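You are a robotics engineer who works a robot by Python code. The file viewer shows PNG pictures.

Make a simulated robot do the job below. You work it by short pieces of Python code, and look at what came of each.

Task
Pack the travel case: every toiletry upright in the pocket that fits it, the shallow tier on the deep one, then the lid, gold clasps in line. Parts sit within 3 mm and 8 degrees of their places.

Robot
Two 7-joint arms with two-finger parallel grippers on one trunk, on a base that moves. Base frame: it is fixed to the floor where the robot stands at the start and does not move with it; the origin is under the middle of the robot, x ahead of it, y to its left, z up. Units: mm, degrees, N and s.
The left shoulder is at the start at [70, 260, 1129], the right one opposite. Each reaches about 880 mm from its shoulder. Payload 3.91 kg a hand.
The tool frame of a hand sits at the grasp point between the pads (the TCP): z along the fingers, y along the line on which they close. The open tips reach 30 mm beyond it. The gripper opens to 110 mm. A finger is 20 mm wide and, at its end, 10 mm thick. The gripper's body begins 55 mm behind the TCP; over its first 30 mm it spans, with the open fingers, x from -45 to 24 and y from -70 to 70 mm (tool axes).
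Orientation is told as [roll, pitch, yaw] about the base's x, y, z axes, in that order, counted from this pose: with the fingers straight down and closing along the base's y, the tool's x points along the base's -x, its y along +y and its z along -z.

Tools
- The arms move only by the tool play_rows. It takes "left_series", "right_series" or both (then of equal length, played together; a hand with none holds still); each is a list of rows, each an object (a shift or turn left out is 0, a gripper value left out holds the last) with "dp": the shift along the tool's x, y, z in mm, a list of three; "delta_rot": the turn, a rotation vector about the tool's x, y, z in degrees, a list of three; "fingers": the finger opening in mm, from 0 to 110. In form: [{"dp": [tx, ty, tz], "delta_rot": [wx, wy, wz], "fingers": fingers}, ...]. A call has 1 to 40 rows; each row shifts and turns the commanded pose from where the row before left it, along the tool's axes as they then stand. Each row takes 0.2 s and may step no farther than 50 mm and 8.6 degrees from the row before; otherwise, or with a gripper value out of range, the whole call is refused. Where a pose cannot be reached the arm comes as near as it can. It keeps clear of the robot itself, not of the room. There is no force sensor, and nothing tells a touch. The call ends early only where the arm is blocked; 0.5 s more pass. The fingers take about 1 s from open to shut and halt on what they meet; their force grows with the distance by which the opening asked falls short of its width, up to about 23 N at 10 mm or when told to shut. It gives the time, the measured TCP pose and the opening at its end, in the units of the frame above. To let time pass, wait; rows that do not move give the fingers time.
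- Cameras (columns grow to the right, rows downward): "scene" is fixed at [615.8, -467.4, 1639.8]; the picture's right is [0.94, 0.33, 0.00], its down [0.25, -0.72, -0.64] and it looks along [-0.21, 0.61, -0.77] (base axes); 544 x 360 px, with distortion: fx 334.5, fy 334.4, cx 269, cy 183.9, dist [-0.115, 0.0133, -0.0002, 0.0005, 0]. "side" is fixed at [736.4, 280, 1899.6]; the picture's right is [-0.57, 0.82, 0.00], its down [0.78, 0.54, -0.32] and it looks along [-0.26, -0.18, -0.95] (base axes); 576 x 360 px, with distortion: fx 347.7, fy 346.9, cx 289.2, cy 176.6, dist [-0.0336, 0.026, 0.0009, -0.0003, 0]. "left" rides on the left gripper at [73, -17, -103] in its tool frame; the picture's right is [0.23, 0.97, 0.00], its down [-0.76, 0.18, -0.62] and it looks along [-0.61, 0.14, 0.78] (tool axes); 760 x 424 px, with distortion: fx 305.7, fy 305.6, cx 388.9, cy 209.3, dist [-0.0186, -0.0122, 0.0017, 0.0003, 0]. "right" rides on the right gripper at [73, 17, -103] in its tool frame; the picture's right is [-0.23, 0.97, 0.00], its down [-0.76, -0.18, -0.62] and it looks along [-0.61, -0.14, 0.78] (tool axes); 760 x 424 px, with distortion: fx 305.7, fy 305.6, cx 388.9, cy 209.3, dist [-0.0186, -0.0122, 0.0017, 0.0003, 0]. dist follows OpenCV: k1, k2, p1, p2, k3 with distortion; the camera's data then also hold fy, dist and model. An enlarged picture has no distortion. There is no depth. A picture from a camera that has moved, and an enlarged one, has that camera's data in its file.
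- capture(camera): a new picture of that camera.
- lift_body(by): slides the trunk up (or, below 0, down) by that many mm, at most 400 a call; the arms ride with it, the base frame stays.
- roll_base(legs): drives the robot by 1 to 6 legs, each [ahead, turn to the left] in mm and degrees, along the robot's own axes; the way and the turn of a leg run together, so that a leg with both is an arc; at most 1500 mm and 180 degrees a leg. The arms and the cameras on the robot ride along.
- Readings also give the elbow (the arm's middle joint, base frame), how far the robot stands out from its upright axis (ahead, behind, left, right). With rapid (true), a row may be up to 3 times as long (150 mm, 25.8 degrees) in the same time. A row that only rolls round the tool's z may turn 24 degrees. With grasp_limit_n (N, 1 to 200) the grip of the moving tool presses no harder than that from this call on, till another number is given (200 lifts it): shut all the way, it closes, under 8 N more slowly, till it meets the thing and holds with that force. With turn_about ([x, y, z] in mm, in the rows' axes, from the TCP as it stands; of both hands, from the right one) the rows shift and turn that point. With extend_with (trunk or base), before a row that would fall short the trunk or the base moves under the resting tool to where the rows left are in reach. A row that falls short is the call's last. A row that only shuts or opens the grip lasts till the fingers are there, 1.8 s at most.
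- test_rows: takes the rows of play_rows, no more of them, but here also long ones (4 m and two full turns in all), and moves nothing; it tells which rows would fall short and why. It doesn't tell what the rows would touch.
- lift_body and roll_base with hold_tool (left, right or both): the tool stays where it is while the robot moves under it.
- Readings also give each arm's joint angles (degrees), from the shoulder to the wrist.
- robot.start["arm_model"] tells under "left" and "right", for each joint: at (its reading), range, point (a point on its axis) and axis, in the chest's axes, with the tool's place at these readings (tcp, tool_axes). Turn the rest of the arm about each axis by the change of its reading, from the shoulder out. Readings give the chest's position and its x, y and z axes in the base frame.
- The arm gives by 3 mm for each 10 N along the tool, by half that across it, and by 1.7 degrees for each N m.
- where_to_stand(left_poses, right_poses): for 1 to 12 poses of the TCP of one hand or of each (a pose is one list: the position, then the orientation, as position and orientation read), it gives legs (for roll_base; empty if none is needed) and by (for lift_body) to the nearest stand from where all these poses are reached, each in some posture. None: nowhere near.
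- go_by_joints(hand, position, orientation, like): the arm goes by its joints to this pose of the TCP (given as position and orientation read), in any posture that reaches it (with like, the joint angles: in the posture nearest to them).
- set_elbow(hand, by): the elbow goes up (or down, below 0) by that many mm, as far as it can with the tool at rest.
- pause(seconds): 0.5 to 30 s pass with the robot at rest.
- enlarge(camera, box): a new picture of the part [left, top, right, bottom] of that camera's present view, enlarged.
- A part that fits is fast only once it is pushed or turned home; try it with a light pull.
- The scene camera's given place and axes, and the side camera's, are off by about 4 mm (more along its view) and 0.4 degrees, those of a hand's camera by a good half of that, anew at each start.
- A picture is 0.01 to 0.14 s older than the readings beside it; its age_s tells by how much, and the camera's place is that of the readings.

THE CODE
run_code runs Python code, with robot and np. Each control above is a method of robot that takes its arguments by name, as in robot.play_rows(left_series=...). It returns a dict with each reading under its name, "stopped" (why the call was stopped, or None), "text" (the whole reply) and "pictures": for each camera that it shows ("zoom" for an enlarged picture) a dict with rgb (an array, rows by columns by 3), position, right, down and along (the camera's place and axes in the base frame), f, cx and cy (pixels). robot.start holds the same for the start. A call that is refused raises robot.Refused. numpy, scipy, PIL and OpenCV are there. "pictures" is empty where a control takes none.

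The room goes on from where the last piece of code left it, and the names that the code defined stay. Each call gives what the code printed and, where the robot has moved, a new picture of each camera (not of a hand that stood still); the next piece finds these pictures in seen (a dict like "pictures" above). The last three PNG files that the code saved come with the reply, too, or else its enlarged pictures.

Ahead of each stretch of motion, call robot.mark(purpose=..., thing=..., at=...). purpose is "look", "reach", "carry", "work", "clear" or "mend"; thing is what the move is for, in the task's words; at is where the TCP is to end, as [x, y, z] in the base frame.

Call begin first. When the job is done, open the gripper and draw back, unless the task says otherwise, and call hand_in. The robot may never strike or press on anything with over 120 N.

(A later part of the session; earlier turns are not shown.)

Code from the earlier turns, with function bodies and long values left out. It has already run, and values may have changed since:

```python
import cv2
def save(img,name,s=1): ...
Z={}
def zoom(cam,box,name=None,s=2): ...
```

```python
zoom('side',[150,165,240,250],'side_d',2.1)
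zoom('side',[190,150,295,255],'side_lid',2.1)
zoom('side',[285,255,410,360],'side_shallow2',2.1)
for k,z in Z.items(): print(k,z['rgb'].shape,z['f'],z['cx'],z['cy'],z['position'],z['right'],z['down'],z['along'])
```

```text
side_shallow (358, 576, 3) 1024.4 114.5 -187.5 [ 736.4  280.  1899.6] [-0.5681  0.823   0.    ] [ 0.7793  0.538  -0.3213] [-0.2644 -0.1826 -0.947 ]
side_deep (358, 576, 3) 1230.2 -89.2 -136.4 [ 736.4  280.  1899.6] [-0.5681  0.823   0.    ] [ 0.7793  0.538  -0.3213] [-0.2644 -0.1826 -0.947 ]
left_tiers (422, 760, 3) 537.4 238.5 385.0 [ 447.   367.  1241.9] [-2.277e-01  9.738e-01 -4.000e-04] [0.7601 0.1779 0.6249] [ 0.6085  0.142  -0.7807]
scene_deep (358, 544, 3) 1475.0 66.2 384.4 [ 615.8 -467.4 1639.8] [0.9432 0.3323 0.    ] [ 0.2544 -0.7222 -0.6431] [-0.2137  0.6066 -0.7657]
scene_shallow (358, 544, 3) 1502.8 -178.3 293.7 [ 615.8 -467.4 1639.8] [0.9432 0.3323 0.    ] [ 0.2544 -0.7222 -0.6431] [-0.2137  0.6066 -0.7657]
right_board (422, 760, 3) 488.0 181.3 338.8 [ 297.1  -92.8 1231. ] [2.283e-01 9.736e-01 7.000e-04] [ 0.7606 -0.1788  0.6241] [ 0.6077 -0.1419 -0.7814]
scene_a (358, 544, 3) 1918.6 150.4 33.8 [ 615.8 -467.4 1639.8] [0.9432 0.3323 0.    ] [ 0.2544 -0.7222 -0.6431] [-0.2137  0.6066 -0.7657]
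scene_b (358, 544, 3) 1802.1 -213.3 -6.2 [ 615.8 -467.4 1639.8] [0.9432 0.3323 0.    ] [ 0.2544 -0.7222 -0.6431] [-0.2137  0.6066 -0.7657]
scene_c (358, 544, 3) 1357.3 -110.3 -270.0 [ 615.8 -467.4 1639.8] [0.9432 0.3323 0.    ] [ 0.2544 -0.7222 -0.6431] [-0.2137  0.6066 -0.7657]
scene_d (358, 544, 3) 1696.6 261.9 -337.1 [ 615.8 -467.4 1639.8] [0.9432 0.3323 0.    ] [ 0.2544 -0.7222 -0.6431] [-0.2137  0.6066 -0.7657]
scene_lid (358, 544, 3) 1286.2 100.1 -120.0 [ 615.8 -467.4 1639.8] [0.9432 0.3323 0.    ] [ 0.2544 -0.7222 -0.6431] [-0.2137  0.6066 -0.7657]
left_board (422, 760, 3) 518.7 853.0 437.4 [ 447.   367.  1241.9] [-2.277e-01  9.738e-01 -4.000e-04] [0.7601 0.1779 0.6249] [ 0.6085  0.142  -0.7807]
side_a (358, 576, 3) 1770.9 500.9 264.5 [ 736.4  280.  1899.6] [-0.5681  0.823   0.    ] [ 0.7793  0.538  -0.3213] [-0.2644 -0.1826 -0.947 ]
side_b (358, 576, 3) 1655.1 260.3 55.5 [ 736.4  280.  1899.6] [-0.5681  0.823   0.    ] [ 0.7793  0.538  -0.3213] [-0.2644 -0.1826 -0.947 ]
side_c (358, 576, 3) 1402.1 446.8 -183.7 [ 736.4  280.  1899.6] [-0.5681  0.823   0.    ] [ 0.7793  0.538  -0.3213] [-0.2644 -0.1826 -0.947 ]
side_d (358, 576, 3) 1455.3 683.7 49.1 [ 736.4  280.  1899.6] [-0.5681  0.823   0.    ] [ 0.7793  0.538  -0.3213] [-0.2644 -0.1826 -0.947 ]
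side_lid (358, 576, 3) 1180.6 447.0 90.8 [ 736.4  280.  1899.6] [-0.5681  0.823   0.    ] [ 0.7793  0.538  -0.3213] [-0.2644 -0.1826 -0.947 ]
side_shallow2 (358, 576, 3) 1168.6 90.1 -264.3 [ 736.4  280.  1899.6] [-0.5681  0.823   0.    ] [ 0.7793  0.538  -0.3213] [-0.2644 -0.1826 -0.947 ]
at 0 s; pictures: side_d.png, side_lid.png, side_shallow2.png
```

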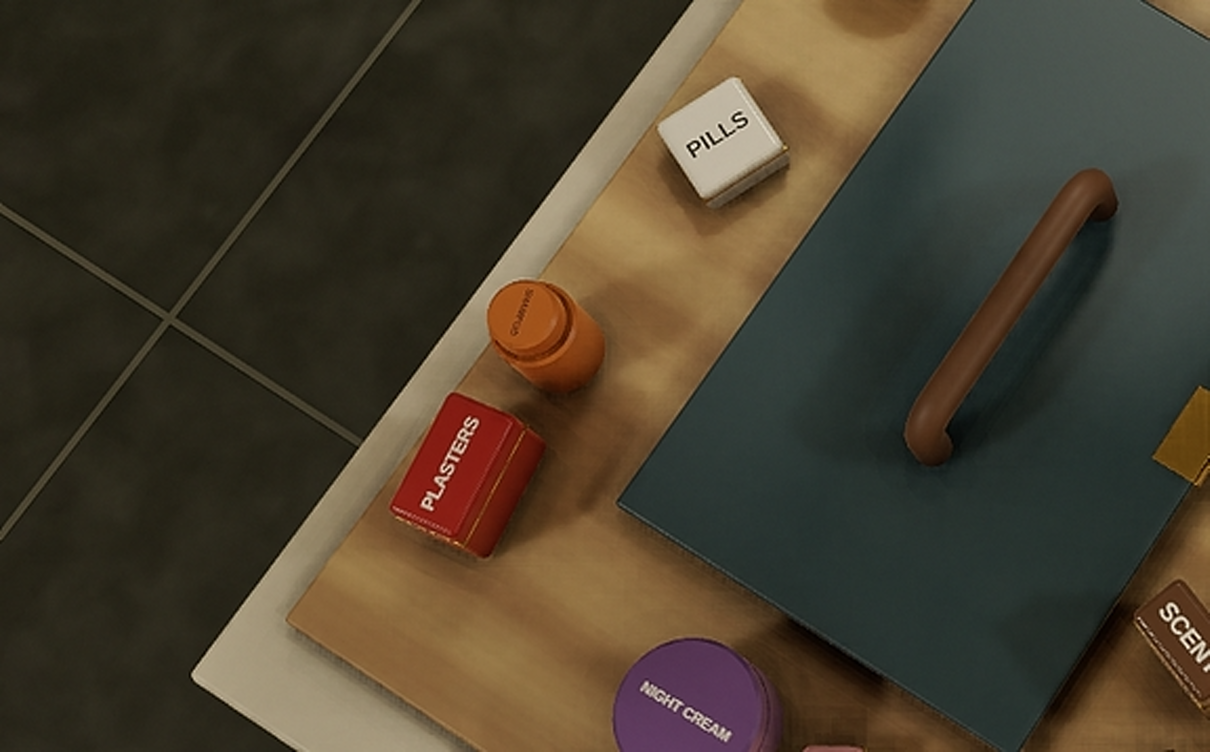

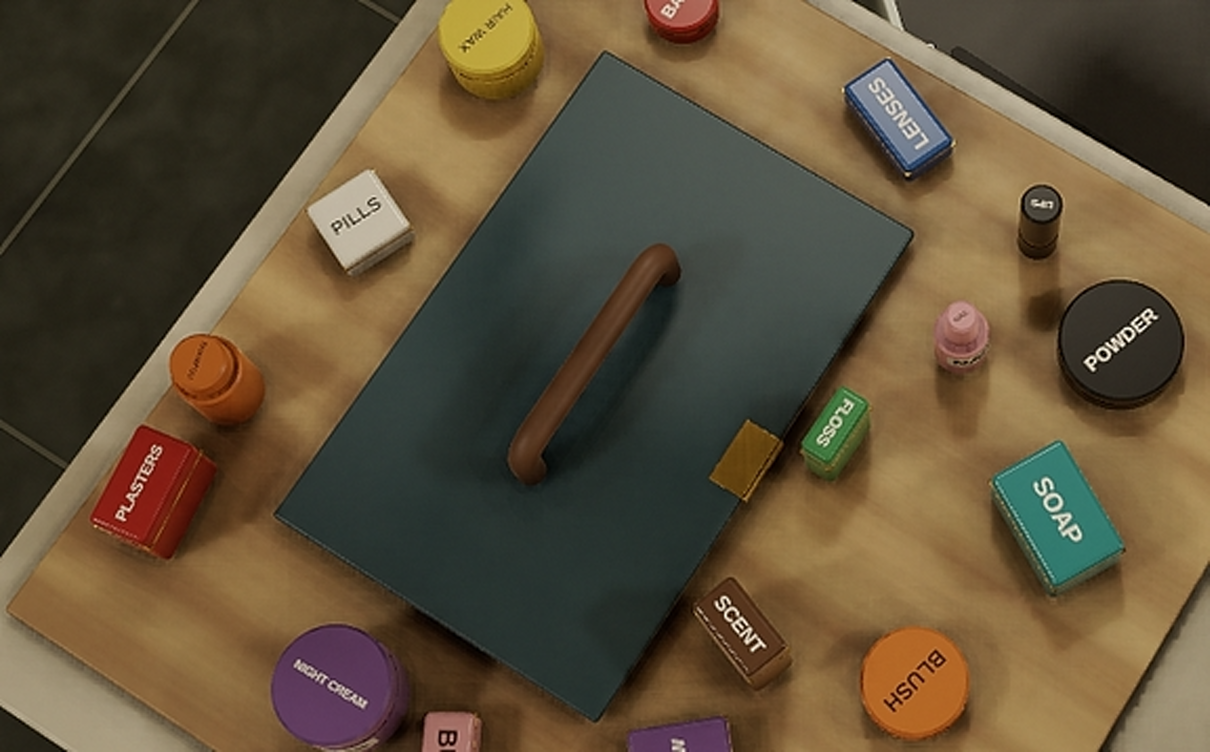

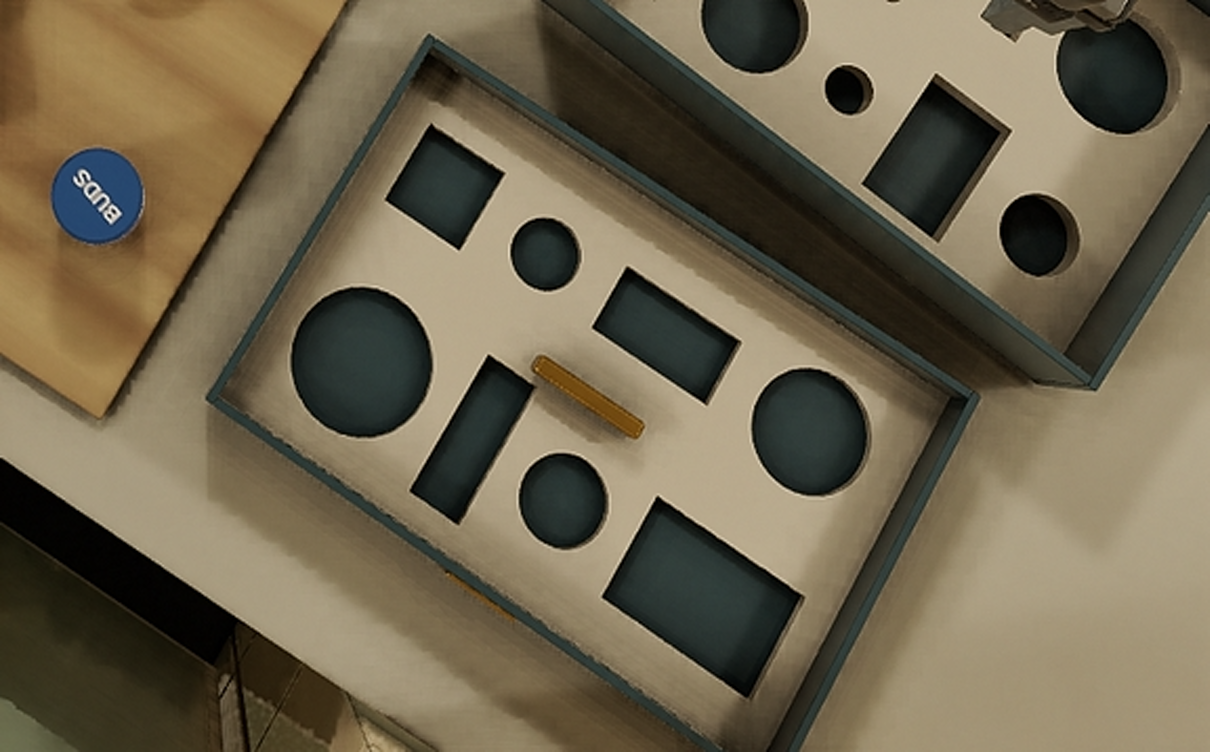

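```python
from scipy.optimize import least_squares
from scipy.spatial.transform import Rotation as Rot
SC={'side_shallow':2,'side_deep':2,'left_tiers':1.6,'right_board':1.6,'left_board':1.6}
for k in Z:
    if k.startswith('scene'): SC[k]=2.2
    elif k not in SC: SC[k]=2.1
def camof(k): return k.split('_')[0]
def orth(z):
    M=np.array([z['right'],z['down'],z['along']]).T
    u,s,vt=np.linalg.svd(M); return u@vt
obs={
'L1':{'scene_lid':(129,500),'side_a':(552,346),'right_board':(330,280)},
'L2':{'scene_a':(415,559),'side_b':(512,177),'right_board':(652,188)},
'L3':{'scene_b':(660,704),'side_c':(530,245),'right_board':(651,563),'left_board':(768,479)},
'L4':{'scene_c':(542,462),'side_d':(617,503),'right_board':(413,610),'left_board':(424,428)},
'C1':{'scene_a':(881,736),'side_b':(279,438),'left_board':(636,170)},
'C2':{'scene_a':(1017,767),'side_b':(225,519),'left_board':(660,250)},
'S1':{'scene_shallow':(316,540),'side_shallow2':(430,35),'left_tiers':(192,279)},
'S2':{'scene_shallow':(441,57),'side_shallow2':(979,396),'left_tiers':(708,386)},
'S3':{'scene_shallow':(911,154),'left_tiers':(590,638)},
'S4':{'scene_shallow':(852,668),'side_shallow2':(207,399),'left_tiers':(172,571)},
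'D2':{'scene_deep':(508,39),'side_deep':(951,321)},
'D3':{'scene_deep':(932,148),'side_deep':(729,675),'left_tiers':(806,378)},
'D4':{'scene_deep':(738,589),'side_deep':(186,260),'left_tiers':(257,206)},
'soap1':{'scene_deep':(674,300),'side_deep':(646,414),'left_tiers':(730,136)},
'soap2':{'scene_deep':(817,337),'side_deep':(573,524),'left_tiers':(667,265)},
'soap3':{'scene_deep':(793,399),'side_deep':(497,468),'left_tiers':(597,241)},
'soap4':{'scene_deep':(644,360),'side_deep':(570,358),'left_tiers':(654,110)},
'eye1':{'scene_shallow':(696,194),'side_shallow2':(804,596),'left_tiers':(592,523)},
'eye2':{'scene_shallow':(820,219),'side_shallow2':(750,698),'left_tiers':(569,580)},
'eye3':{'scene_shallow':(803,341),'side_shallow2':(603,598),'left_tiers':(466,563)},
'eye4':{'scene_shallow':(676,315),'side_shallow2':(658,497),'left_tiers':(484,504)},
'len1':{'scene_shallow':(479,273),'side_shallow2':(741,341),'left_tiers':(519,391)},
'len2':{'scene_shallow':(560,289),'side_shallow2':(708,405),'left_tiers':(505,439)},
'len3':{'scene_shallow':(540,392),'side_shallow2':(593,328),'left_tiers':(410,421)},
'len4':{'scene_shallow':(456,374),'side_shallow2':(627,267),'left_tiers':(421,373)},
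'B1':{'scene_d':(42,512),'side_a':(484,61),'right_board':(146,176)},
'B3':{'scene_b':(1095,217),'side_shallow2':(101,418),'left_tiers':(130,569)},
'B4':{'side_d':(287,620),'left_board':(380,550)},
}
cams=['scene','side','left','right']
corr={c:np.zeros(6) for c in cams}
def campose(z,c):
    R=orth(z); return z['position']+R@c[:3], R@Rot.from_rotvec(np.radians(c[3:])).as_matrix()
def projz(k,P,cr=None):
    z=Z[k]; c=(corr if cr is None else cr)[camof(k)]
    p,R=campose(z,c); q=(np.asarray(P)-p)@R
    u=q[...,0]/q[...,2]*z['f']+z['cx']; v=q[...,1]/q[...,2]*z['f']+z['cy']
    return np.stack([(u+.5)*SC[k]-.5,(v+.5)*SC[k]-.5],-1)
def rayz(k,uv):
    z=Z[k]; p,R=campose(z,corr[camof(k)])
    uv=(np.asarray(uv,float)+.5)/SC[k]-.5
    d=R@np.array([(uv[0]-z['cx'])/z['f'],(uv[1]-z['cy'])/z['f'],1]); return p,d/np.linalg.norm(d)
def tri(o):
    A=np.zeros((3,3));b=np.zeros(3)
    for k,uv in o.items():
        p,d=rayz(k,uv); M=np.eye(3)-np.outer(d,d); A+=M;b+=M@p
    return np.linalg.solve(A,b)
def onz(k,uv,h):
    p,d=rayz(k,uv); return p+d*(h-p[2])/d[2]
names=list(obs)
P0=np.array([tri(obs[n]) for n in names])
sig={'scene':[3,3,5,.3,.3,.3],'side':[3,3,5,.3,.3,.3],'left':[1.5,1.5,2,.2,.2,.2],'right':[1.5,1.5,2,.2,.2,.2]}
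groups=[['L1','L2','L3','L4'],['S1','S2','S3','S4'],['D2','D3','D4'],['soap1','soap2','soap3','soap4'],['eye1','eye2','eye3','eye4','len1','len2','len3','len4'],['B1','B3','B4']]
def res(x):
    cr={c:x[6*i:6*i+6] for i,c in enumerate(cams)}; P=x[24:].reshape(-1,3); r=[]
    for n,p in zip(names,P):
        for k,uv in obs[n].items(): r+=list((projz(k,p,cr)-uv)/1.2)
    for c in cams: r+=list(cr[c]/sig[c])
    for g in groups:
        zs=np.array([P[names.index(n),2] for n in g]); r+=list((zs-zs.mean())/.3)
    return np.array(r)
s=least_squares(res,np.r_[np.zeros(24),P0.ravel()],loss='soft_l1')
corr={c:s.x[6*i:6*i+6] for i,c in enumerate(cams)}
np.set_printoptions(precision=2,suppress=True,linewidth=160)
print(corr)
PT=dict(zip(names,s.x[24:].reshape(-1,3)))
for n in names: print(n,PT[n],[ (k,np.round(projz(k,PT[n])-uv,1).tolist()) for k,uv in obs[n].items()])
for a,b in [('L1','L2'),('L2','L3'),('L3','L4'),('L4','L1'),('S1','S2'),('S2','S3'),('S3','S4'),('S4','S1'),('D2','D3'),('D3','D4')]: print(a,b,np.linalg.norm(PT[a]-PT[b]),np.degrees(np.arctan2(*(PT[b]-PT[a])[1::-1])))
```

```text
{'scene': array([-0.3 ,  0.35, -4.89,  0.21,  0.01, -0.11]), 'side': array([ 0.13, -1.29, -1.28,  0.1 ,  0.05,  0.08]), 'left': array([-0.1 , -0.84,  0.02, -0.01, -0.09,  0.24]), 'right': array([ 0.89,  0.53,  0.54, -0.01,  0.16, -0.06])}
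L1 [ 457.46 -105.61  796.99] [('scene_lid', [-0.3, -0.3]), ('side_a', [-0.1, 0.5]), ('right_board', [-0.6, 0.0])]
L2 [448.39  68.42 796.93] [('scene_a', [0.5, 0.3]), ('side_b', [0.4, -2.1]), ('right_board', [0.6, 0.5])]
L3 [712.94  81.64 796.98] [('scene_b', [0.3, 0.2]), ('side_c', [0.9, -0.2]), ('right_board', [-0.0, -1.4]), ('left_board', [-0.8, 1.0])]
L4 [721.87 -92.86 797.06] [('scene_c', [-0.1, 0.2]), ('side_d', [-0.2, 0.1]), ('right_board', [0.3, 0.1]), ('left_board', [0.4, -0.7])]
C1 [565.92  57.11 798.74] [('scene_a', [-0.3, -0.4]), ('side_b', [-1.2, 0.1]), ('left_board', [0.5, -0.2])]
C2 [597.64  58.92 799.79] [('scene_a', [0.0, -0.3]), ('side_b', [-0.7, 0.6]), ('left_board', [0.0, -2.0])]
S1 [593.56 308.29 821.51] [('scene_shallow', [0.3, 1.1]), ('side_shallow2', [1.2, -0.1]), ('left_tiers', [0.0, -0.1])]
S2 [587.97 571.95 821.42] [('scene_shallow', [0.5, -0.1]), ('side_shallow2', [0.0, 0.0]), ('left_tiers', [-0.1, -0.9])]
S3 [762.94 575.53 821.3 ] [('scene_shallow', [-0.4, -0.9]), ('left_tiers', [-1.3, 1.2])]
S4 [768.47 311.59 821.43] [('scene_shallow', [-0.1, 0.4]), ('side_shallow2', [0.7, 0.0]), ('left_tiers', [-0.4, 0.4])]
D2 [389.47 612.17 852.66] [('scene_deep', [-0.5, 0.5]), ('side_deep', [0.1, 0.5])]
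D3 [564.16 600.44 852.51] [('scene_deep', [-0.2, -0.7]), ('side_deep', [0.2, -0.3]), ('left_tiers', [-0.6, 0.6])]
D4 [547.01 336.6  852.62] [('scene_deep', [0.4, 1.0]), ('side_deep', [1.9, -2.9]), ('left_tiers', [0.1, 0.9])]
soap1 [482.77 536.81 803.17] [('scene_deep', [0.0, -0.1]), ('side_deep', [0.0, -0.4]), ('left_tiers', [0.0, 0.3])]
soap2 [540.78 532.98 803.33] [('scene_deep', [-0.2, 1.1]), ('side_deep', [-0.1, 0.9]), ('left_tiers', [0.5, -0.7])]
soap3 [538.86 495.12 803.18] [('scene_deep', [-1.7, -0.2]), ('side_deep', [0.1, 0.3]), ('left_tiers', [-0.4, 1.2])]
soap4 [480.62 498.6  803.13] [('scene_deep', [1.5, -0.6]), ('side_deep', [0.4, -0.4]), ('left_tiers', [-0.8, -0.7])]
eye1 [692.91 556.26 796.15] [('scene_shallow', [0.5, 0.1]), ('side_shallow2', [-0.6, -0.1]), ('left_tiers', [1.6, -1.4])]
eye2 [738.23 557.38 796.16] [('scene_shallow', [-1.3, 0.4]), ('side_shallow2', [-0.1, 0.8]), ('left_tiers', [-0.1, 0.4])]
eye3 [740.09 488.97 796.08] [('scene_shallow', [0.0, -0.1]), ('side_shallow2', [0.2, -0.1]), ('left_tiers', [-0.3, 0.2])]
eye4 [694.74 487.48 796.09] [('scene_shallow', [0.6, -0.5]), ('side_shallow2', [-0.9, -0.2]), ('left_tiers', [0.7, -1.6])]
len1 [622.55 485.17 796.13] [('scene_shallow', [0.0, 0.0]), ('side_shallow2', [-0.5, 0.0]), ('left_tiers', [0.7, -0.2])]
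len2 [652.19 486.63 796.11] [('scene_shallow', [-0.2, 0.0]), ('side_shallow2', [-0.3, 0.0]), ('left_tiers', [0.4, 0.3])]
len3 [653.69 430.91 796.05] [('scene_shallow', [-0.6, -0.6]), ('side_shallow2', [-0.5, 0.2]), ('left_tiers', [-0.1, 0.5])]
len4 [624.21 429.94 796.08] [('scene_shallow', [1.1, -0.3]), ('side_shallow2', [-0.3, -0.6]), ('left_tiers', [0.4, -0.9])]
B1 [ 385.34 -190.25  784.07] [('scene_d', [-0.3, 0.0]), ('side_a', [0.0, 0.3]), ('right_board', [0.0, 0.2])]
B3 [801.37 279.88 784.08] [('scene_b', [-0.1, 0.2]), ('side_shallow2', [0.4, 0.2]), ('left_tiers', [-0.3, 0.2])]
B4 [ 823.31 -168.93  784.03] [('side_d', [0.1, -0.2]), ('left_board', [-0.1, 0.7])]
L1 L2 174.2669290990123 92.9816727321412
L2 L3 264.88253797861677 2.860491604683757
L3 L4 174.72577852668073 -87.07262322273647
L4 L1 264.718331312607 -177.2388798227714
S1 S2 263.7176018370264 91.21482612886265
S2 S3 175.00702707528188 1.17217758448925
S3 S4 263.99077962277653 -88.7998030166863
S4 S1 174.94001510162232 -178.91730062436162
D2 D3 175.08051360079838 -3.841374723002306
D3 D4 264.39937046600596 -93.71896075094106
at 0 s; pictures: none, as the robot has not moved
```

```python
from scipy.spatial import ConvexHull
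from scipy.ndimage import map_coordinates, gaussian_filter
ZB=784.0
IM={}
def img(k):
    if k not in IM:
        a=cv2.resize(Z[k]['rgb'],None,fx=SC[k],fy=SC[k],interpolation=cv2.INTER_CUBIC)
        IM[k]=a
    return IM[k]
cyl={'powder':({'scene_a':(520,201),'side_b':(803,326)},28),
'lips':({'scene_a':(358,263),'side_b':(690,135)},9),
'nail':({'scene_a':(609,337),'side_b':(578,293)},13),
'blush':({'scene_b':(373,259),'side_c':(910,198)},23),
'buds':({'scene_b':(851,165),'side_c':(828,514)},20),
'night':({'scene_c':(752,236),'side_c':(219,203)},27),
'shampoo':({'scene_c':(412,561),'side_d':(522,313)},17),
'balm':({'scene_d':(320,148),'side_a':(665,266)},17),
'eyes':({'scene_d':(215,421),'side_a':(475,151)},14),
'wax':({'scene_d':(501,437),'side_a':(374,313)},23)}
for n,(o,r) in cyl.items():
    p=tri(o); print(n,p,p[2]-ZB)
box={'soap':({'scene_a':[(891,92),(997,165),(852,292),(745,213)],'side_b':[(806,616),(706,673),(620,520),(717,465)]}),
'lenses':({'scene_a':[(221,523),(307,580),(164,733),(77,667)],'side_a':[(1075,480),(1005,527),(909,398),(977,355)]}),
'floss':({'scene_a':[(808,472),(946,500),(932,558),(792,528)],'side_b':[(448,412),(390,496),(355,475),(412,390)]}),
'scent':({'scene_b':[(448,354),(521,388),(447,503),(371,467)],'side_c':[(754,163),(709,195),(648,104),(692,72)]}),
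'shadow':({'scene_b':[(777,414),(880,543),(661,640),(560,503)],'side_c':[(705,428),(589,445),(568,256),(684,238)]}),
'buffer':({'scene_c':[(861,38),(890,96),(706,146),(678,80)],'side_c':[(375,412),(314,409),(328,234),(388,236)]}),
'plasters':({'scene_c':[(525,549),(709,570),(712,676),(523,654)],'side_d':[(517,420),(453,541),(388,511),(451,391)]}),
'pills':({'scene_d':[(926,501),(1049,596),(958,716),(833,614)],'side_a':[(257,607),(164,672),(104,582),(197,521)]})}
OB={}
for n,o in box.items():
    ks=list(o); P=np.array([tri({k:o[k][i] for k in ks}) for i in range(4)])
    c=P.mean(0); e1=(P[1]-P[0]+P[2]-P[3])/2; e2=(P[3]-P[0]+P[2]-P[1])/2
    if np.linalg.norm(e1[:2])<np.linalg.norm(e2[:2]): e1,e2=e2,e1
    yaw=(np.degrees(np.arctan2(e1[1],e1[0]))+90)%180-90
    print(n,c,P[:,2],np.linalg.norm(e1),np.linalg.norm(e2),yaw)
    OB[n]=dict(kind='box',p=np.array([c[0],c[1],c[2]-ZB,np.linalg.norm(e1),np.linalg.norm(e2),yaw]),views=ks)
for n,(o,r) in cyl.items():
    p=tri(o); OB[n]=dict(kind='cyl',p=np.array([p[0],p[1],p[2]-ZB,2*r]),views=list(o))
```

```text
powder [438.98 177.35 802.05] 18.05092778129756
lips [416.59 116.22 840.95] 56.947236985686345
nail [479.95 116.13 839.59] 55.594865806121675
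blush [619.9  187.56 800.75] 16.75351948814682
buds [728.96 228.84 838.25] 54.24763143125324
night [765.45 -16.32 820.78] 36.78078819872621
shampoo [ 688.41 -150.18  840.48] 56.47603434090479
balm [416.28 -90.43 802.88] 18.87755835206167
eyes [ 419.68 -164.07  805.66] 21.656132624928205
wax [ 485.97 -150.75  819.27] 35.27204045177177
soap [524.84 198.41 817.35] [817.24 818.68 816.92 816.57] 55.545045753411074 35.67499071665612 63.64838291432869
lenses [405.97  29.72 803.07] [802.67 803.57 802.79 803.25] 52.650042761353205 26.680016747834102 70.5762329724405
floss [549.75  96.05 827.63] [828.11 830.98 826.67 824.75] 33.01749076591077 14.467957125689749 2.166988947795545
scent [647.29 115.28 836.69] [835.93 838.83 837.33 834.68] 39.90682713809342 19.9406455004922 71.84170671615786
shadow [718.49 134.95 801.63] [800.66 801.51 802.3  802.06] 67.07966700550362 42.786505181102804 43.635956702629755
buffer [771.9   45.57 802.86] [802.19 803.66 802.21 803.37] 62.30158738340566 21.773092460912842 33.881540878622076
plasters [ 744.49 -139.78  826.87] [826.81 828.72 826.8  825.16] 48.0799107866164 27.40787902980693 12.49154041568167
pills [ 591.1 -148.3  803.3] [803.55 801.74 803.22 804.7 ] 35.091467334833986 34.38819859732384 69.93002552190316
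at 0 s; pictures: none, as the robot has not moved
```

```python
def Rz2(a):
    a=np.radians(a); return np.array([[np.cos(a),-np.sin(a)],[np.sin(a),np.cos(a)]])
def ring(x,y,r,z,n=72):
    t=np.linspace(0,2*np.pi,n,endpoint=False); return np.c_[x+r*np.cos(t),y+r*np.sin(t),np.full(n,z)]
def rrect(x,y,L,W,yaw,r,z,n=5):
    pts=[]
    for i,(sx,sy) in enumerate([(1,1),(-1,1),(-1,-1),(1,-1)]):
        t=np.linspace(0,np.pi/2,n)+i*np.pi/2
        pts.append(np.c_[sx*(L/2-r)+r*np.cos(t),sy*(W/2-r)+r*np.sin(t)])
    q=np.vstack(pts)@Rz2(yaw).T+[x,y]; return np.c_[q,np.full(len(q),z)]
def parts(kind,p,z0=None):
    z0=ZB if z0 is None else z0
    if kind=='box':
        x,y,h,L,W,yaw=p; r=2.2; out=[]
        for t in np.linspace(0,np.pi/2,4):
            ins=r*(1-np.cos(t)); dz=r*(1-np.sin(t))
            out.append(rrect(x,y,L-2*ins,W-2*ins,yaw,max(r-ins,.01),z0+h-dz)); out.append(rrect(x,y,L-2*ins,W-2*ins,yaw,max(r-ins,.01),z0+dz))
        return [np.vstack(out)]
    if kind=='cyl':
        x,y,h,D=p; b=1.2
        return [np.vstack([ring(x,y,D/2-b,z0+h),ring(x,y,D/2,z0+h-b),ring(x,y,D/2,z0+b),ring(x,y,D/2-b,z0)])]
    if kind=='bot':
        x,y,h,D,Dc,hb=p; b=1.2
        return [np.vstack([ring(x,y,D/2-b,z0+hb),ring(x,y,D/2,z0+hb-b),ring(x,y,D/2,z0+b),ring(x,y,D/2-b,z0)]),
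                np.vstack([ring(x,y,Dc/2-b,z0+h),ring(x,y,Dc/2,z0+h-b),ring(x,y,Dc/2,z0+hb)])]
def hull(k,P,cr=None):
    q=projz(k,P,cr); h=ConvexHull(q); return q[h.vertices],h.equations
def sdist(eqs,pts):
    return np.min([ (pts@e[:,:2].T+e[:,2]).max(1) for e in eqs],0)
def samp(poly,step=4):
    c=np.vstack([poly,poly[:1]]); d=np.r_[0,np.cumsum(np.linalg.norm(np.diff(c,axis=0),axis=1))]
    s=np.arange(0,d[-1],step); P=np.c_[np.interp(s,d,c[:,0]),np.interp(s,d,c[:,1])]
    T=np.roll(P,-1,0)-np.roll(P,1,0); T/=np.linalg.norm(T,axis=1)[:,None]
    return P,np.c_[T[:,1],-T[:,0]]
FE={}
def feat(k,mode):
    if (k,mode) not in FE:
        a=img(k).astype(float)
        if mode=='chroma':
            s=a.sum(2,keepdims=True)+40
            f=np.concatenate([(a+13.3)/s*300,np.log(s)*25],2)
        elif mode=='lum': f=a.mean(2,keepdims=True)
        else: f=a
        FE[k,mode]=gaussian_filter(f,(1,1,0))
    return FE[k,mode]
def edges(k,P,N,rng,mode='chroma',sign=0,minq=1.0):
    f=feat(k,mode); t=np.arange(-rng-1,rng+1.01,.5)
    Q=P[:,None,:]+t[None,:,None]*N[:,None,:]
    v=np.stack([map_coordinates(f[...,c],[Q[...,1],Q[...,0]],order=1,mode='nearest') for c in range(f.shape[2])],-1)
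    g=(v[:,2:]-v[:,:-2]); g=np.linalg.norm(g,axis=2) if sign==0 else sign*g[...,0]
    tt=t[1:-1]; i=np.argmax(g[:,1:-1],1)+1; r=np.arange(len(P))
    a,b,c=g[r,i-1],g[r,i],g[r,i+1]; off=np.clip(.5*(a-c)/np.minimum(a-2*b+c,-1e-6),-1,1)*.5
    E=P+(tt[i]+off)[:,None]*N
    H,W=f.shape[:2]
    ok=(b>minq)&(i>1)&(i<len(tt)-2)&(E[:,0]>3)&(E[:,0]<W-4)&(E[:,1]>3)&(E[:,1]<H-4)
    return E,ok
def fitobj(n,rngs=(10,6,4,3)):
    o=OB[n]
    for rng in rngs:
        E={}
        for k in o['views']:
            hs=[hull(k,P) for P in parts(o['kind'],o['p'])]; es=[]
            for poly,_ in hs:
                P,N=samp(poly); m=sdist([h[1] for h in hs],P)>-.5
                e,ok=edges(k,P[m],N[m],rng); es.append(e[ok])
            E[k]=np.vstack(es)
        def r(p): return np.concatenate([sdist([hull(k,P)[1] for P in parts(o['kind'],p)],E[k]) for k in E])
        s=least_squares(r,o['p'],loss='cauchy',f_scale=1.0,diff_step=None,x_scale=1.0); o['p']=s.x
    o['E']=E; o['rms']=np.median(np.abs(s.fun))
OB['nail'].update(kind='bot',p=np.array([479.95,116.1,55.6,26,16,34]))
OB['shampoo'].update(kind='bot',p=np.array([688.4,-150.2,56.5,34,25,44]))
for n in OB:
    if OB[n]['kind']=='box': OB[n]['p'][3:5]+=1.5
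    fitobj(n); print(n,OB[n]['kind'],OB[n]['p'],round(OB[n]['rms'],2))
def overlay(n,k,size=300):
    o=OB[n]; a=img(k).copy()
    for P in parts(o['kind'],o['p']):
        poly,_=hull(k,P); cv2.polylines(a,[np.round(poly*16).astype(np.int32)],True,(0,255,255),1,cv2.LINE_AA,4)
    c=projz(k,[o['p'][0],o['p'][1],ZB+o['p'][2]/2]); 
    return cv2.getRectSubPix(a,(size,size),tuple(map(float,c)))
ns=list(OB)
for j in range(2):
    t=[overlay(n,k) for n in ns[9*j:9*j+9] for k in OB[n]['views']]
    save(np.vstack([np.hstack(t[6*i:6*i+6]) for i in range(3)]),f'ov{j}.png')
```

```text
soap box [524.67 199.53  35.11  54.75  35.81  63.73] 0.51
lenses box [405.64  29.65  21.3   52.53  25.97  70.35] 0.18
floss box [549.62  95.85  45.08  32.71  15.73   1.24] 0.37
scent box [646.79 116.04  54.34  38.56  20.62  72.19] 0.51
shadow box [717.71 135.13  20.06  66.38  42.73  43.4 ] 0.32
buffer box [771.55  44.96  23.16  60.6   21.48  33.29] 0.38
plasters box [ 743.91 -140.     46.62   46.7    25.95   11.99] 0.39
pills box [ 591.1  -148.37   23.19   34.35   35.54   69.82] 0.37
powder cyl [438.65 177.84  19.8   56.33] 0.9
lips cyl [416.33 116.36  56.77  18.36] 0.38
nail bot [479.8  116.07  56.83  24.75  14.89  33.07] 0.46
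blush cyl [619.7  188.26  18.44  47.3 ] 0.68
buds cyl [729.01 229.96  55.74  37.15] 0.45
night cyl [765.16 -16.52  41.61  51.03] 0.77
shampoo bot [ 688.77 -149.76   58.3    31.41   25.16   45.2 ] 0.71
balm cyl [416.08 -90.94  21.48  33.87] 0.64
eyes cyl [ 419.61 -164.04   24.3    26.75] 0.62
wax cyl [ 486.63 -150.72   39.68   44.23] 0.92
at 0 s; pictures: ov0.png, ov1.png
```

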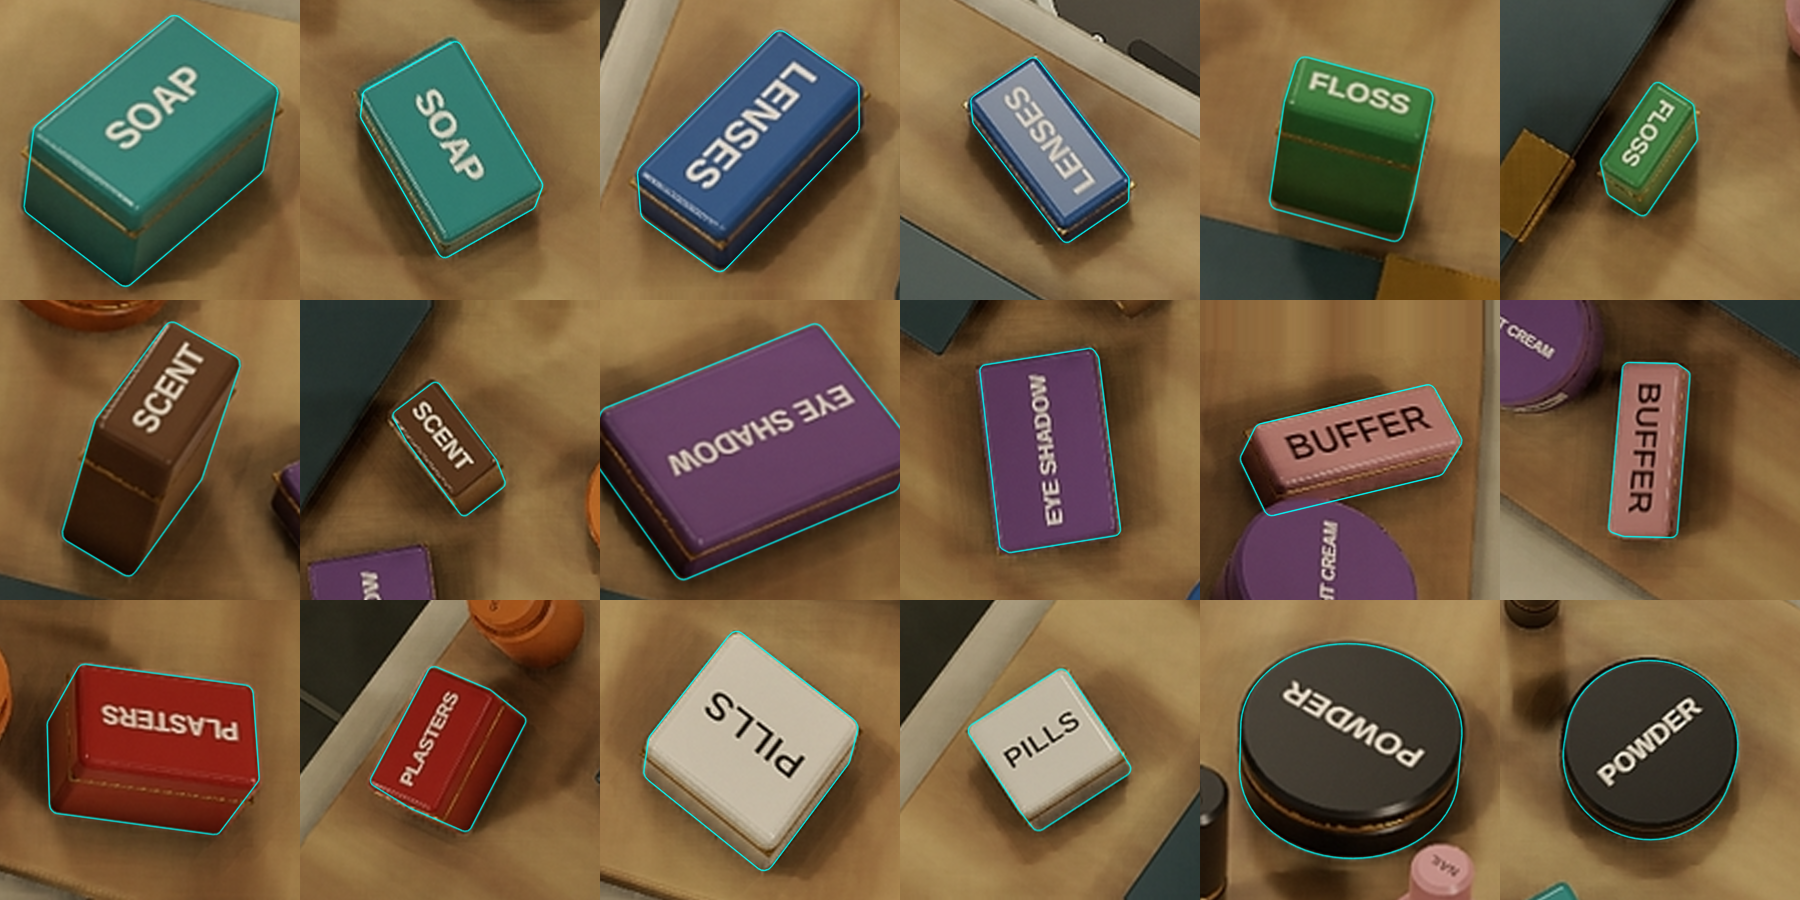

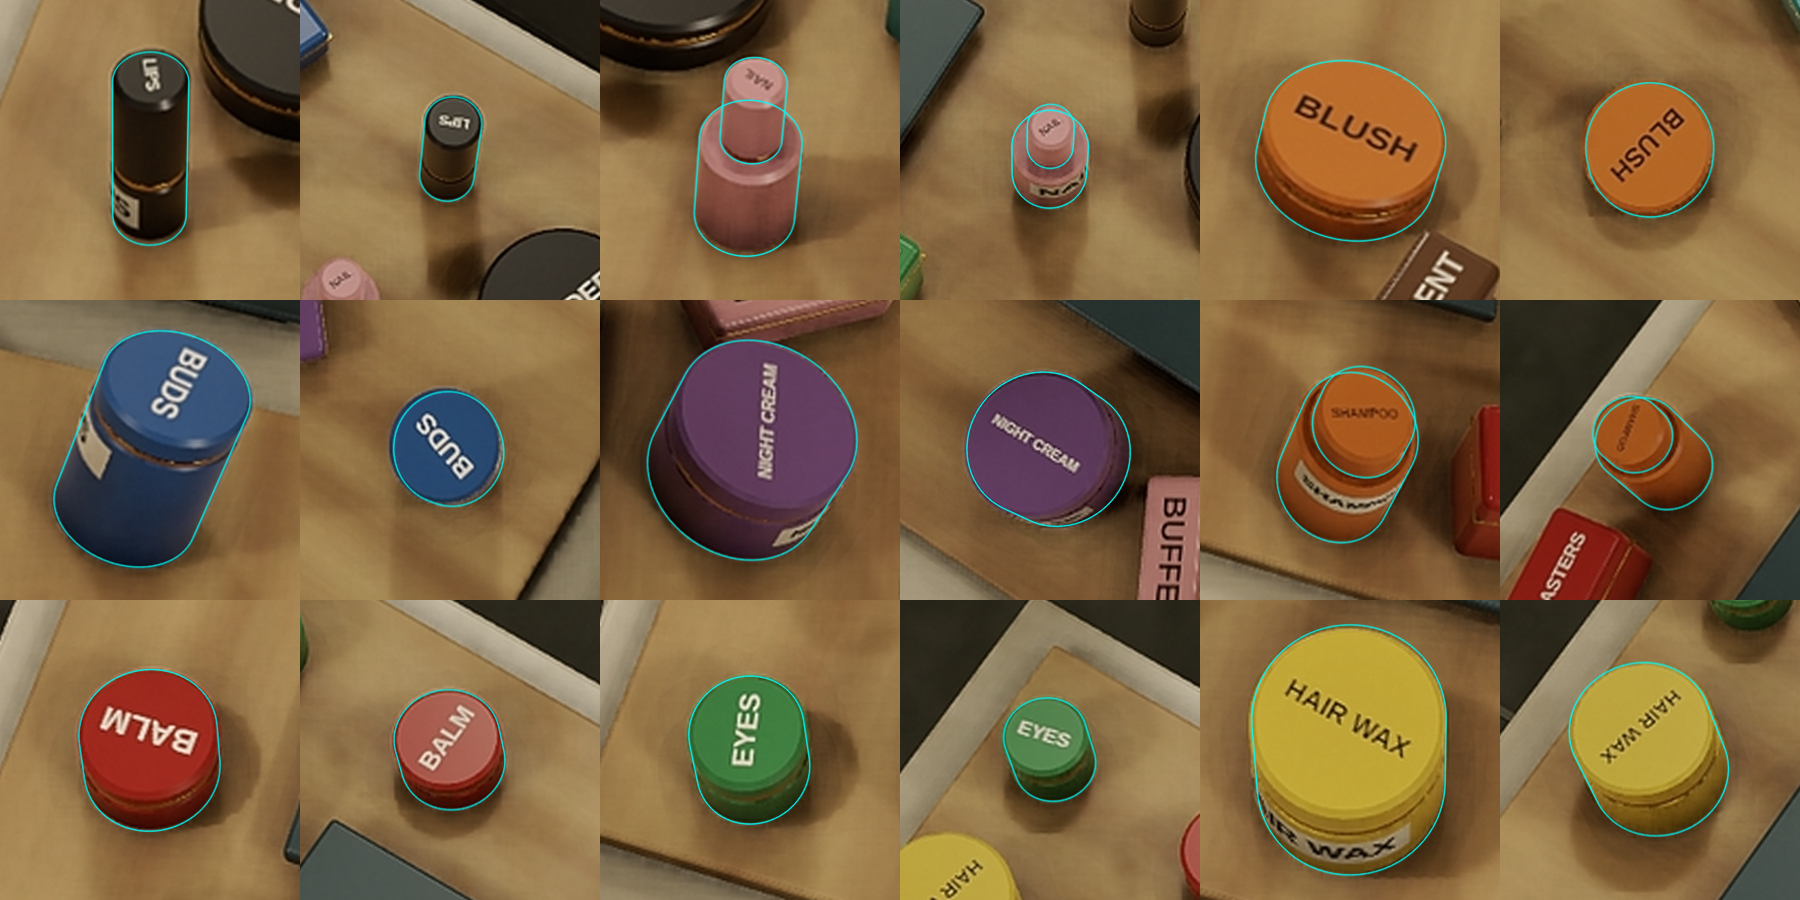

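```python
def fitobj(n,rngs=(6,4,3),free=True):
    o=OB[n]; z0=o.get('z0',ZB)
    for rng in rngs:
        E={}
        for k in o['views']:
            hs=[hull(k,P) for P in parts(o['kind'],o['p'],z0)]; es=[]
            for poly,_ in hs:
                P,N=samp(poly); m=sdist([h[1] for h in hs],P)>-.5
                e,ok=edges(k,P[m],N[m],rng); es.append(e[ok])
            E[k]=np.vstack(es)
        def r(p): return np.concatenate([sdist([hull(k,P)[1] for P in parts(o['kind'],p[:-1],p[-1] if free else z0)],E[k]) for k in E])
        s=least_squares(r,np.r_[o['p'],z0],loss='cauchy',f_scale=1.0); o['p']=s.x[:-1]
        if free: z0=s.x[-1]
    o['E']=E; o['rms']=np.median(np.abs(s.fun)); o['z0']=z0
for n in OB:
    fitobj(n); o=OB[n]; print(n,o['kind'],o['p'],'z0',round(o['z0'],1),'top',round(o['z0']+o['p'][2],1),round(o['rms'],2))
print('deep bottom',tri({'scene_deep':(711,729),'side_deep':(165,275)}))
print('table corner',tri({'side_a':(465,9),'right_board':(102,152)}),tri({'side_d':(190,676),'left_board':(387,587)}))
```

```text
soap box [524.81 198.12  33.8   55.34  36.31  64.11] z0 786.5 top 820.3 0.33
lenses box [406.09  29.59  18.74  52.66  27.05  70.39] z0 786.3 top 805.0 0.25
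floss box [549.56  95.74  47.68  32.58  15.34   1.22] z0 781.8 top 829.5 0.36
scent box [646.76 115.45  51.79  40.13  20.51  72.72] z0 786.2 top 838.0 0.55
shadow box [717.91 134.78  17.87  66.7   43.69  43.51] z0 786.0 top 803.9 0.47
buffer box [771.43  44.98  20.59  61.28  21.88  33.41] z0 785.9 top 806.5 0.3
plasters box [ 743.9  -140.01   45.36   46.9    26.37   12.05] z0 784.8 top 830.1 0.35
pills box [ 591.09 -148.38   19.65   35.58   35.96   69.87] z0 786.0 top 805.6 0.26
powder cyl [439.02 177.25  17.32  57.7 ] z0 786.5 top 803.8 0.53
lips cyl [416.36 116.42  54.36  18.44] z0 786.3 top 840.7 0.39
nail bot [479.82 116.16  54.33  25.06  14.9   30.19] z0 786.4 top 840.7 0.32
blush cyl [619.8  187.39  16.76  48.09] z0 786.0 top 802.7 0.47
buds cyl [728.8  228.48  55.39  37.11] z0 786.0 top 841.4 0.39
night cyl [765.04 -16.6   39.34  51.73] z0 785.7 top 825.0 0.56
shampoo bot [ 688.76 -149.85   56.88   31.87   25.02   42.88] z0 785.7 top 842.5 0.68
balm cyl [416.2  -90.91  18.69  34.6 ] z0 786.0 top 804.7 0.24
eyes cyl [ 419.79 -164.08   21.67   27.48] z0 785.9 top 807.6 0.27
wax cyl [ 486.27 -150.76   32.98   46.37] z0 787.9 top 820.9 0.55
deep bottom [547.03 336.12 782.55]
table corner [ 370.47 -211.25  774.65] [ 859.68 -188.07  775.12]
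at 0 s; pictures: none, as the robot has not moved
```

```python
ZB=786.0
for n in OB:
    o=OB[n]; o['p'][2]+=o['z0']-ZB; o['z0']=ZB
    fitobj(n,free=False); print(n,o['kind'],o['p'],'top',round(o['z0']+o['p'][2],1),round(o['rms'],2))
ZD,ZS=803.2,796.1
def pk_rect(k,uvs,z):
    P=np.array([onz(k,u,z) for u in uvs]); c=P.mean(0); e1=(P[1]-P[0]+P[2]-P[3])/2; e2=(P[3]-P[0]+P[2]-P[1])/2
    if np.linalg.norm(e1)<np.linalg.norm(e2): e1,e2=e2,e1
    return np.array([c[0],c[1],np.linalg.norm(e1),np.linalg.norm(e2),(np.degrees(np.arctan2(e1[1],e1[0]))+45)%180-45])
def pk_circ(k,uvs,z):
    P=np.array([onz(k,u,z) for u in uvs])[:,:2]
    s=least_squares(lambda p:np.linalg.norm(P-p[:2],axis=1)-p[2]/2,np.r_[P.mean(0),30]); return s.x
PK={}
def addpk(n,tier,kind,k,uvs,views):
    z=ZD if tier=='D' else ZS
    PK[n]=dict(tier=tier,kind=kind,p=(pk_rect if kind=='rect' else pk_circ)(k,uvs,z),views=views)
SV=['side_shallow2','scene_shallow','left_tiers']
addpk('pills','S','rect','side_shallow2',[(431,124),(505,173),(460,249),(386,200)],SV)
addpk('lenses','S','rect','side_shallow2',[(741,341),(708,405),(593,328),(627,267)],SV)
addpk('shadow','S','rect','side_shallow2',[(804,596),(750,698),(603,598),(658,497)],SV)
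addpk('buffer','S','rect','side_shallow2',[(489,355),(535,386),(458,524),(411,491)],SV)
addpk('eyes','S','circ','side_shallow2',[(510,254),(581,255),(545,217),(546,292)],SV)
addpk('blush','S','circ','side_shallow2',[(751,428),(871,436),(808,367),(815,496)],SV)
addpk('balm','S','circ','side_shallow2',[(518,499),(608,503),(562,452),(565,549)],SV)
addpk('powder','S','circ','side_shallow2',[(290,361),(433,364),(360,286),(363,438)],SV)
DV=['side_deep','scene_deep','left_tiers']
addpk('soap','D','rect','side_deep',[(646,414),(573,524),(497,468),(570,358)],DV)
addpk('scent','D','rect','side_deep',[(299,176),(342,208),(289,284),(245,251)],['side_deep','left_tiers'])
addpk('wax','D','circ','side_deep',[(334,300),(442,305),(386,247),(390,357)],DV)
addpk('lips','D','circ','side_deep',[(458,373),(508,375),(482,348),(484,399)],DV)
addpk('nail','D','circ','side_deep',[(634,517),(714,521),(672,477),(676,561)],DV)
addpk('night','D','circ','scene_deep',[(503,229),(638,236),(568,189),(573,276)],['scene_deep','left_tiers'])
addpk('floss','D','rect','scene_deep',[(494,283),(580,303),(567,334),(480,311)],['scene_deep'])
addpk('buds','D','circ','scene_deep',[(442,374),(546,378),(492,341),(496,411)],['scene_deep'])
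addpk('plasters','D','rect','scene_deep',[(401,415),(525,450),(501,499),(376,463)],['scene_deep'])
def pkpts(kind,p,z):
    if kind=='circ': return ring(p[0],p[1],p[2]/2,z,90)
    return rrect(p[0],p[1],p[2],p[3],p[4],.01,z,2)
def fitpk(n,rngs=(3,2.5,2)):
    o=PK[n]; z=ZD if o['tier']=='D' else ZS
    for rng in rngs:
        E={}
        for k in o['views']:
            poly,_=hull(k,pkpts(o['kind'],o['p'],z)); P,N=samp(poly,3)
            e,ok=edges(k,P,N,rng,'lum',1,2.0); E[k]=e[ok]
        def r(p): return np.concatenate([sdist([hull(k,pkpts(o['kind'],p,z))[1]],E[k]) for k in E])
        s=least_squares(r,o['p'],loss='cauchy',f_scale=.7); o['p']=s.x
    o['rms']=np.median(np.abs(s.fun))
for n in PK:
    p0=PK[n]['p'].copy(); fitpk(n); print('PK',n,PK[n]['tier'],p0,PK[n]['p'],round(PK[n]['rms'],2),'item',OB[n]['p'][3:5] if OB[n]['kind']=='box' else OB[n]['p'][3])
for k in ['scene_deep','left_tiers','side_shallow2']:
    a=img(k).copy()
    for n,o in PK.items():
        poly,_=hull(k,pkpts(o['kind'],o['p'],ZD if o['tier']=='D' else ZS)); cv2.polylines(a,[np.round(poly*16).astype(np.int32)],True,(255,0,0),1,cv2.LINE_AA,4)
    save(a,'pk_'+k+'.png')
```

```text
soap box [524.77 198.39  34.04  55.42  36.21  64.14] top 820.0 0.35
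lenses box [406.05  29.63  19.12  52.53  26.9   70.37] top 805.1 0.26
floss box [549.56  96.3   42.76  32.79  15.31   1.74] top 828.8 0.38
scent box [646.76 115.47  52.13  39.93  20.51  72.62] top 838.1 0.53
shadow box [717.92 134.79  17.89  66.66  43.69  43.5 ] top 803.9 0.43
buffer box [771.43  44.98  20.49  61.31  21.91  33.41] top 806.5 0.29
plasters box [ 743.98 -140.01   43.31   47.01   27.06   12.12] top 829.3 0.41
pills box [ 591.09 -148.38   19.63   35.59   35.96   69.87] top 805.6 0.25
powder cyl [438.97 177.4   17.73  57.53] top 803.7 0.63
lips cyl [416.33 116.49  54.61  18.4 ] top 840.6 0.42
nail bot [479.82 116.24  54.6   24.92  14.93  30.68] top 840.6 0.4
blush cyl [619.8  187.38  16.76  48.09] top 802.8 0.48
buds cyl [728.8  228.47  55.41  37.1 ] top 841.4 0.39
night cyl [765.02 -16.65  38.99  51.83] top 825.0 0.56
shampoo bot [ 688.74 -149.85   56.48   32.     25.06   42.28] top 842.5 0.63
balm cyl [416.2  -90.91  18.64  34.61] top 804.6 0.25
eyes cyl [ 419.8  -164.08   21.58   27.5 ] top 807.6 0.25
wax cyl [ 486.11 -150.6    35.49   45.7 ] top 821.5 0.81
PK pills S [640.41 348.5   37.49  37.23   1.43] [640.59 348.14  37.88  37.81   1.3 ] 0.31 item [35.59 35.96]
PK lenses S [638.09 458.32  55.46  29.45  91.7 ] [638.18 458.11  56.11  29.8   91.29] 0.34 item [52.53 26.9 ]
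PK shadow S [716.37 522.62  68.54  45.38  91.68] [716.51 522.6   70.13  45.88  91.25] 0.28 item [66.66 43.69]
PK buffer S [718.9  412.6   63.33  22.68   1.63] [718.98 412.37  63.75  23.9    1.23] 0.31 item [61.31 21.91]
PK eyes S [639.68 398.78  30.42] [639.42 398.57  29.88] 0.38 item 27.504910986044973
PK blush S [636.43 527.41  50.13] [636.49 527.62  49.96] 0.32 item 48.08878217081755
PK balm S [717.99 455.95  37.2 ] [717.95 455.99  36.92] 0.42 item 34.61376628822157
PK powder S [720.17 357.44  60.24] [720.15 357.36  59.64] 0.31 item 57.525446430621386
PK soap D [510.74 515.82  57.81  38.14  -3.73] [510.8  515.69  58.79  38.92  -3.82] 0.25 item [55.42 36.21]
PK scent D [501.48 371.46  41.69  23.14  -3.4 ] [501.36 370.99  41.83  23.55  -3.78] 0.34 item [39.93 20.51]
PK wax D [504.89 421.38  47.06] [504.62 421.51  46.67] 0.33 item 45.69771401100193
PK lips D [507.92 470.64  21.51] [507.82 470.6   20.74] 0.33 item 18.398693433815428
PK nail D [514.21 567.19  33.96] [514.12 567.32  33.71] 0.39 item 24.919786941988498
PK night D [433.49 563.75  54.62] [433.67 563.46  53.8 ] 0.26 item 51.83014288126198
PK floss D [430.35 513.14  35.57  18.97  -1.72] [430.16 513.1   36.01  18.02  -4.07] 0.11 item [32.79 15.31]
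PK buds D [427.65 469.65  40.28] [427.37 469.58  39.89] 0.14 item 37.10029843506713
PK plasters D [424.43 420.12  49.8   28.85  -3.53] [424.15 420.06  50.06  29.97  -3.94] 0.13 item [47.01 27.06]
at 0 s; pictures: pk_scene_deep.png, pk_left_tiers.png, pk_side_shallow2.png
```

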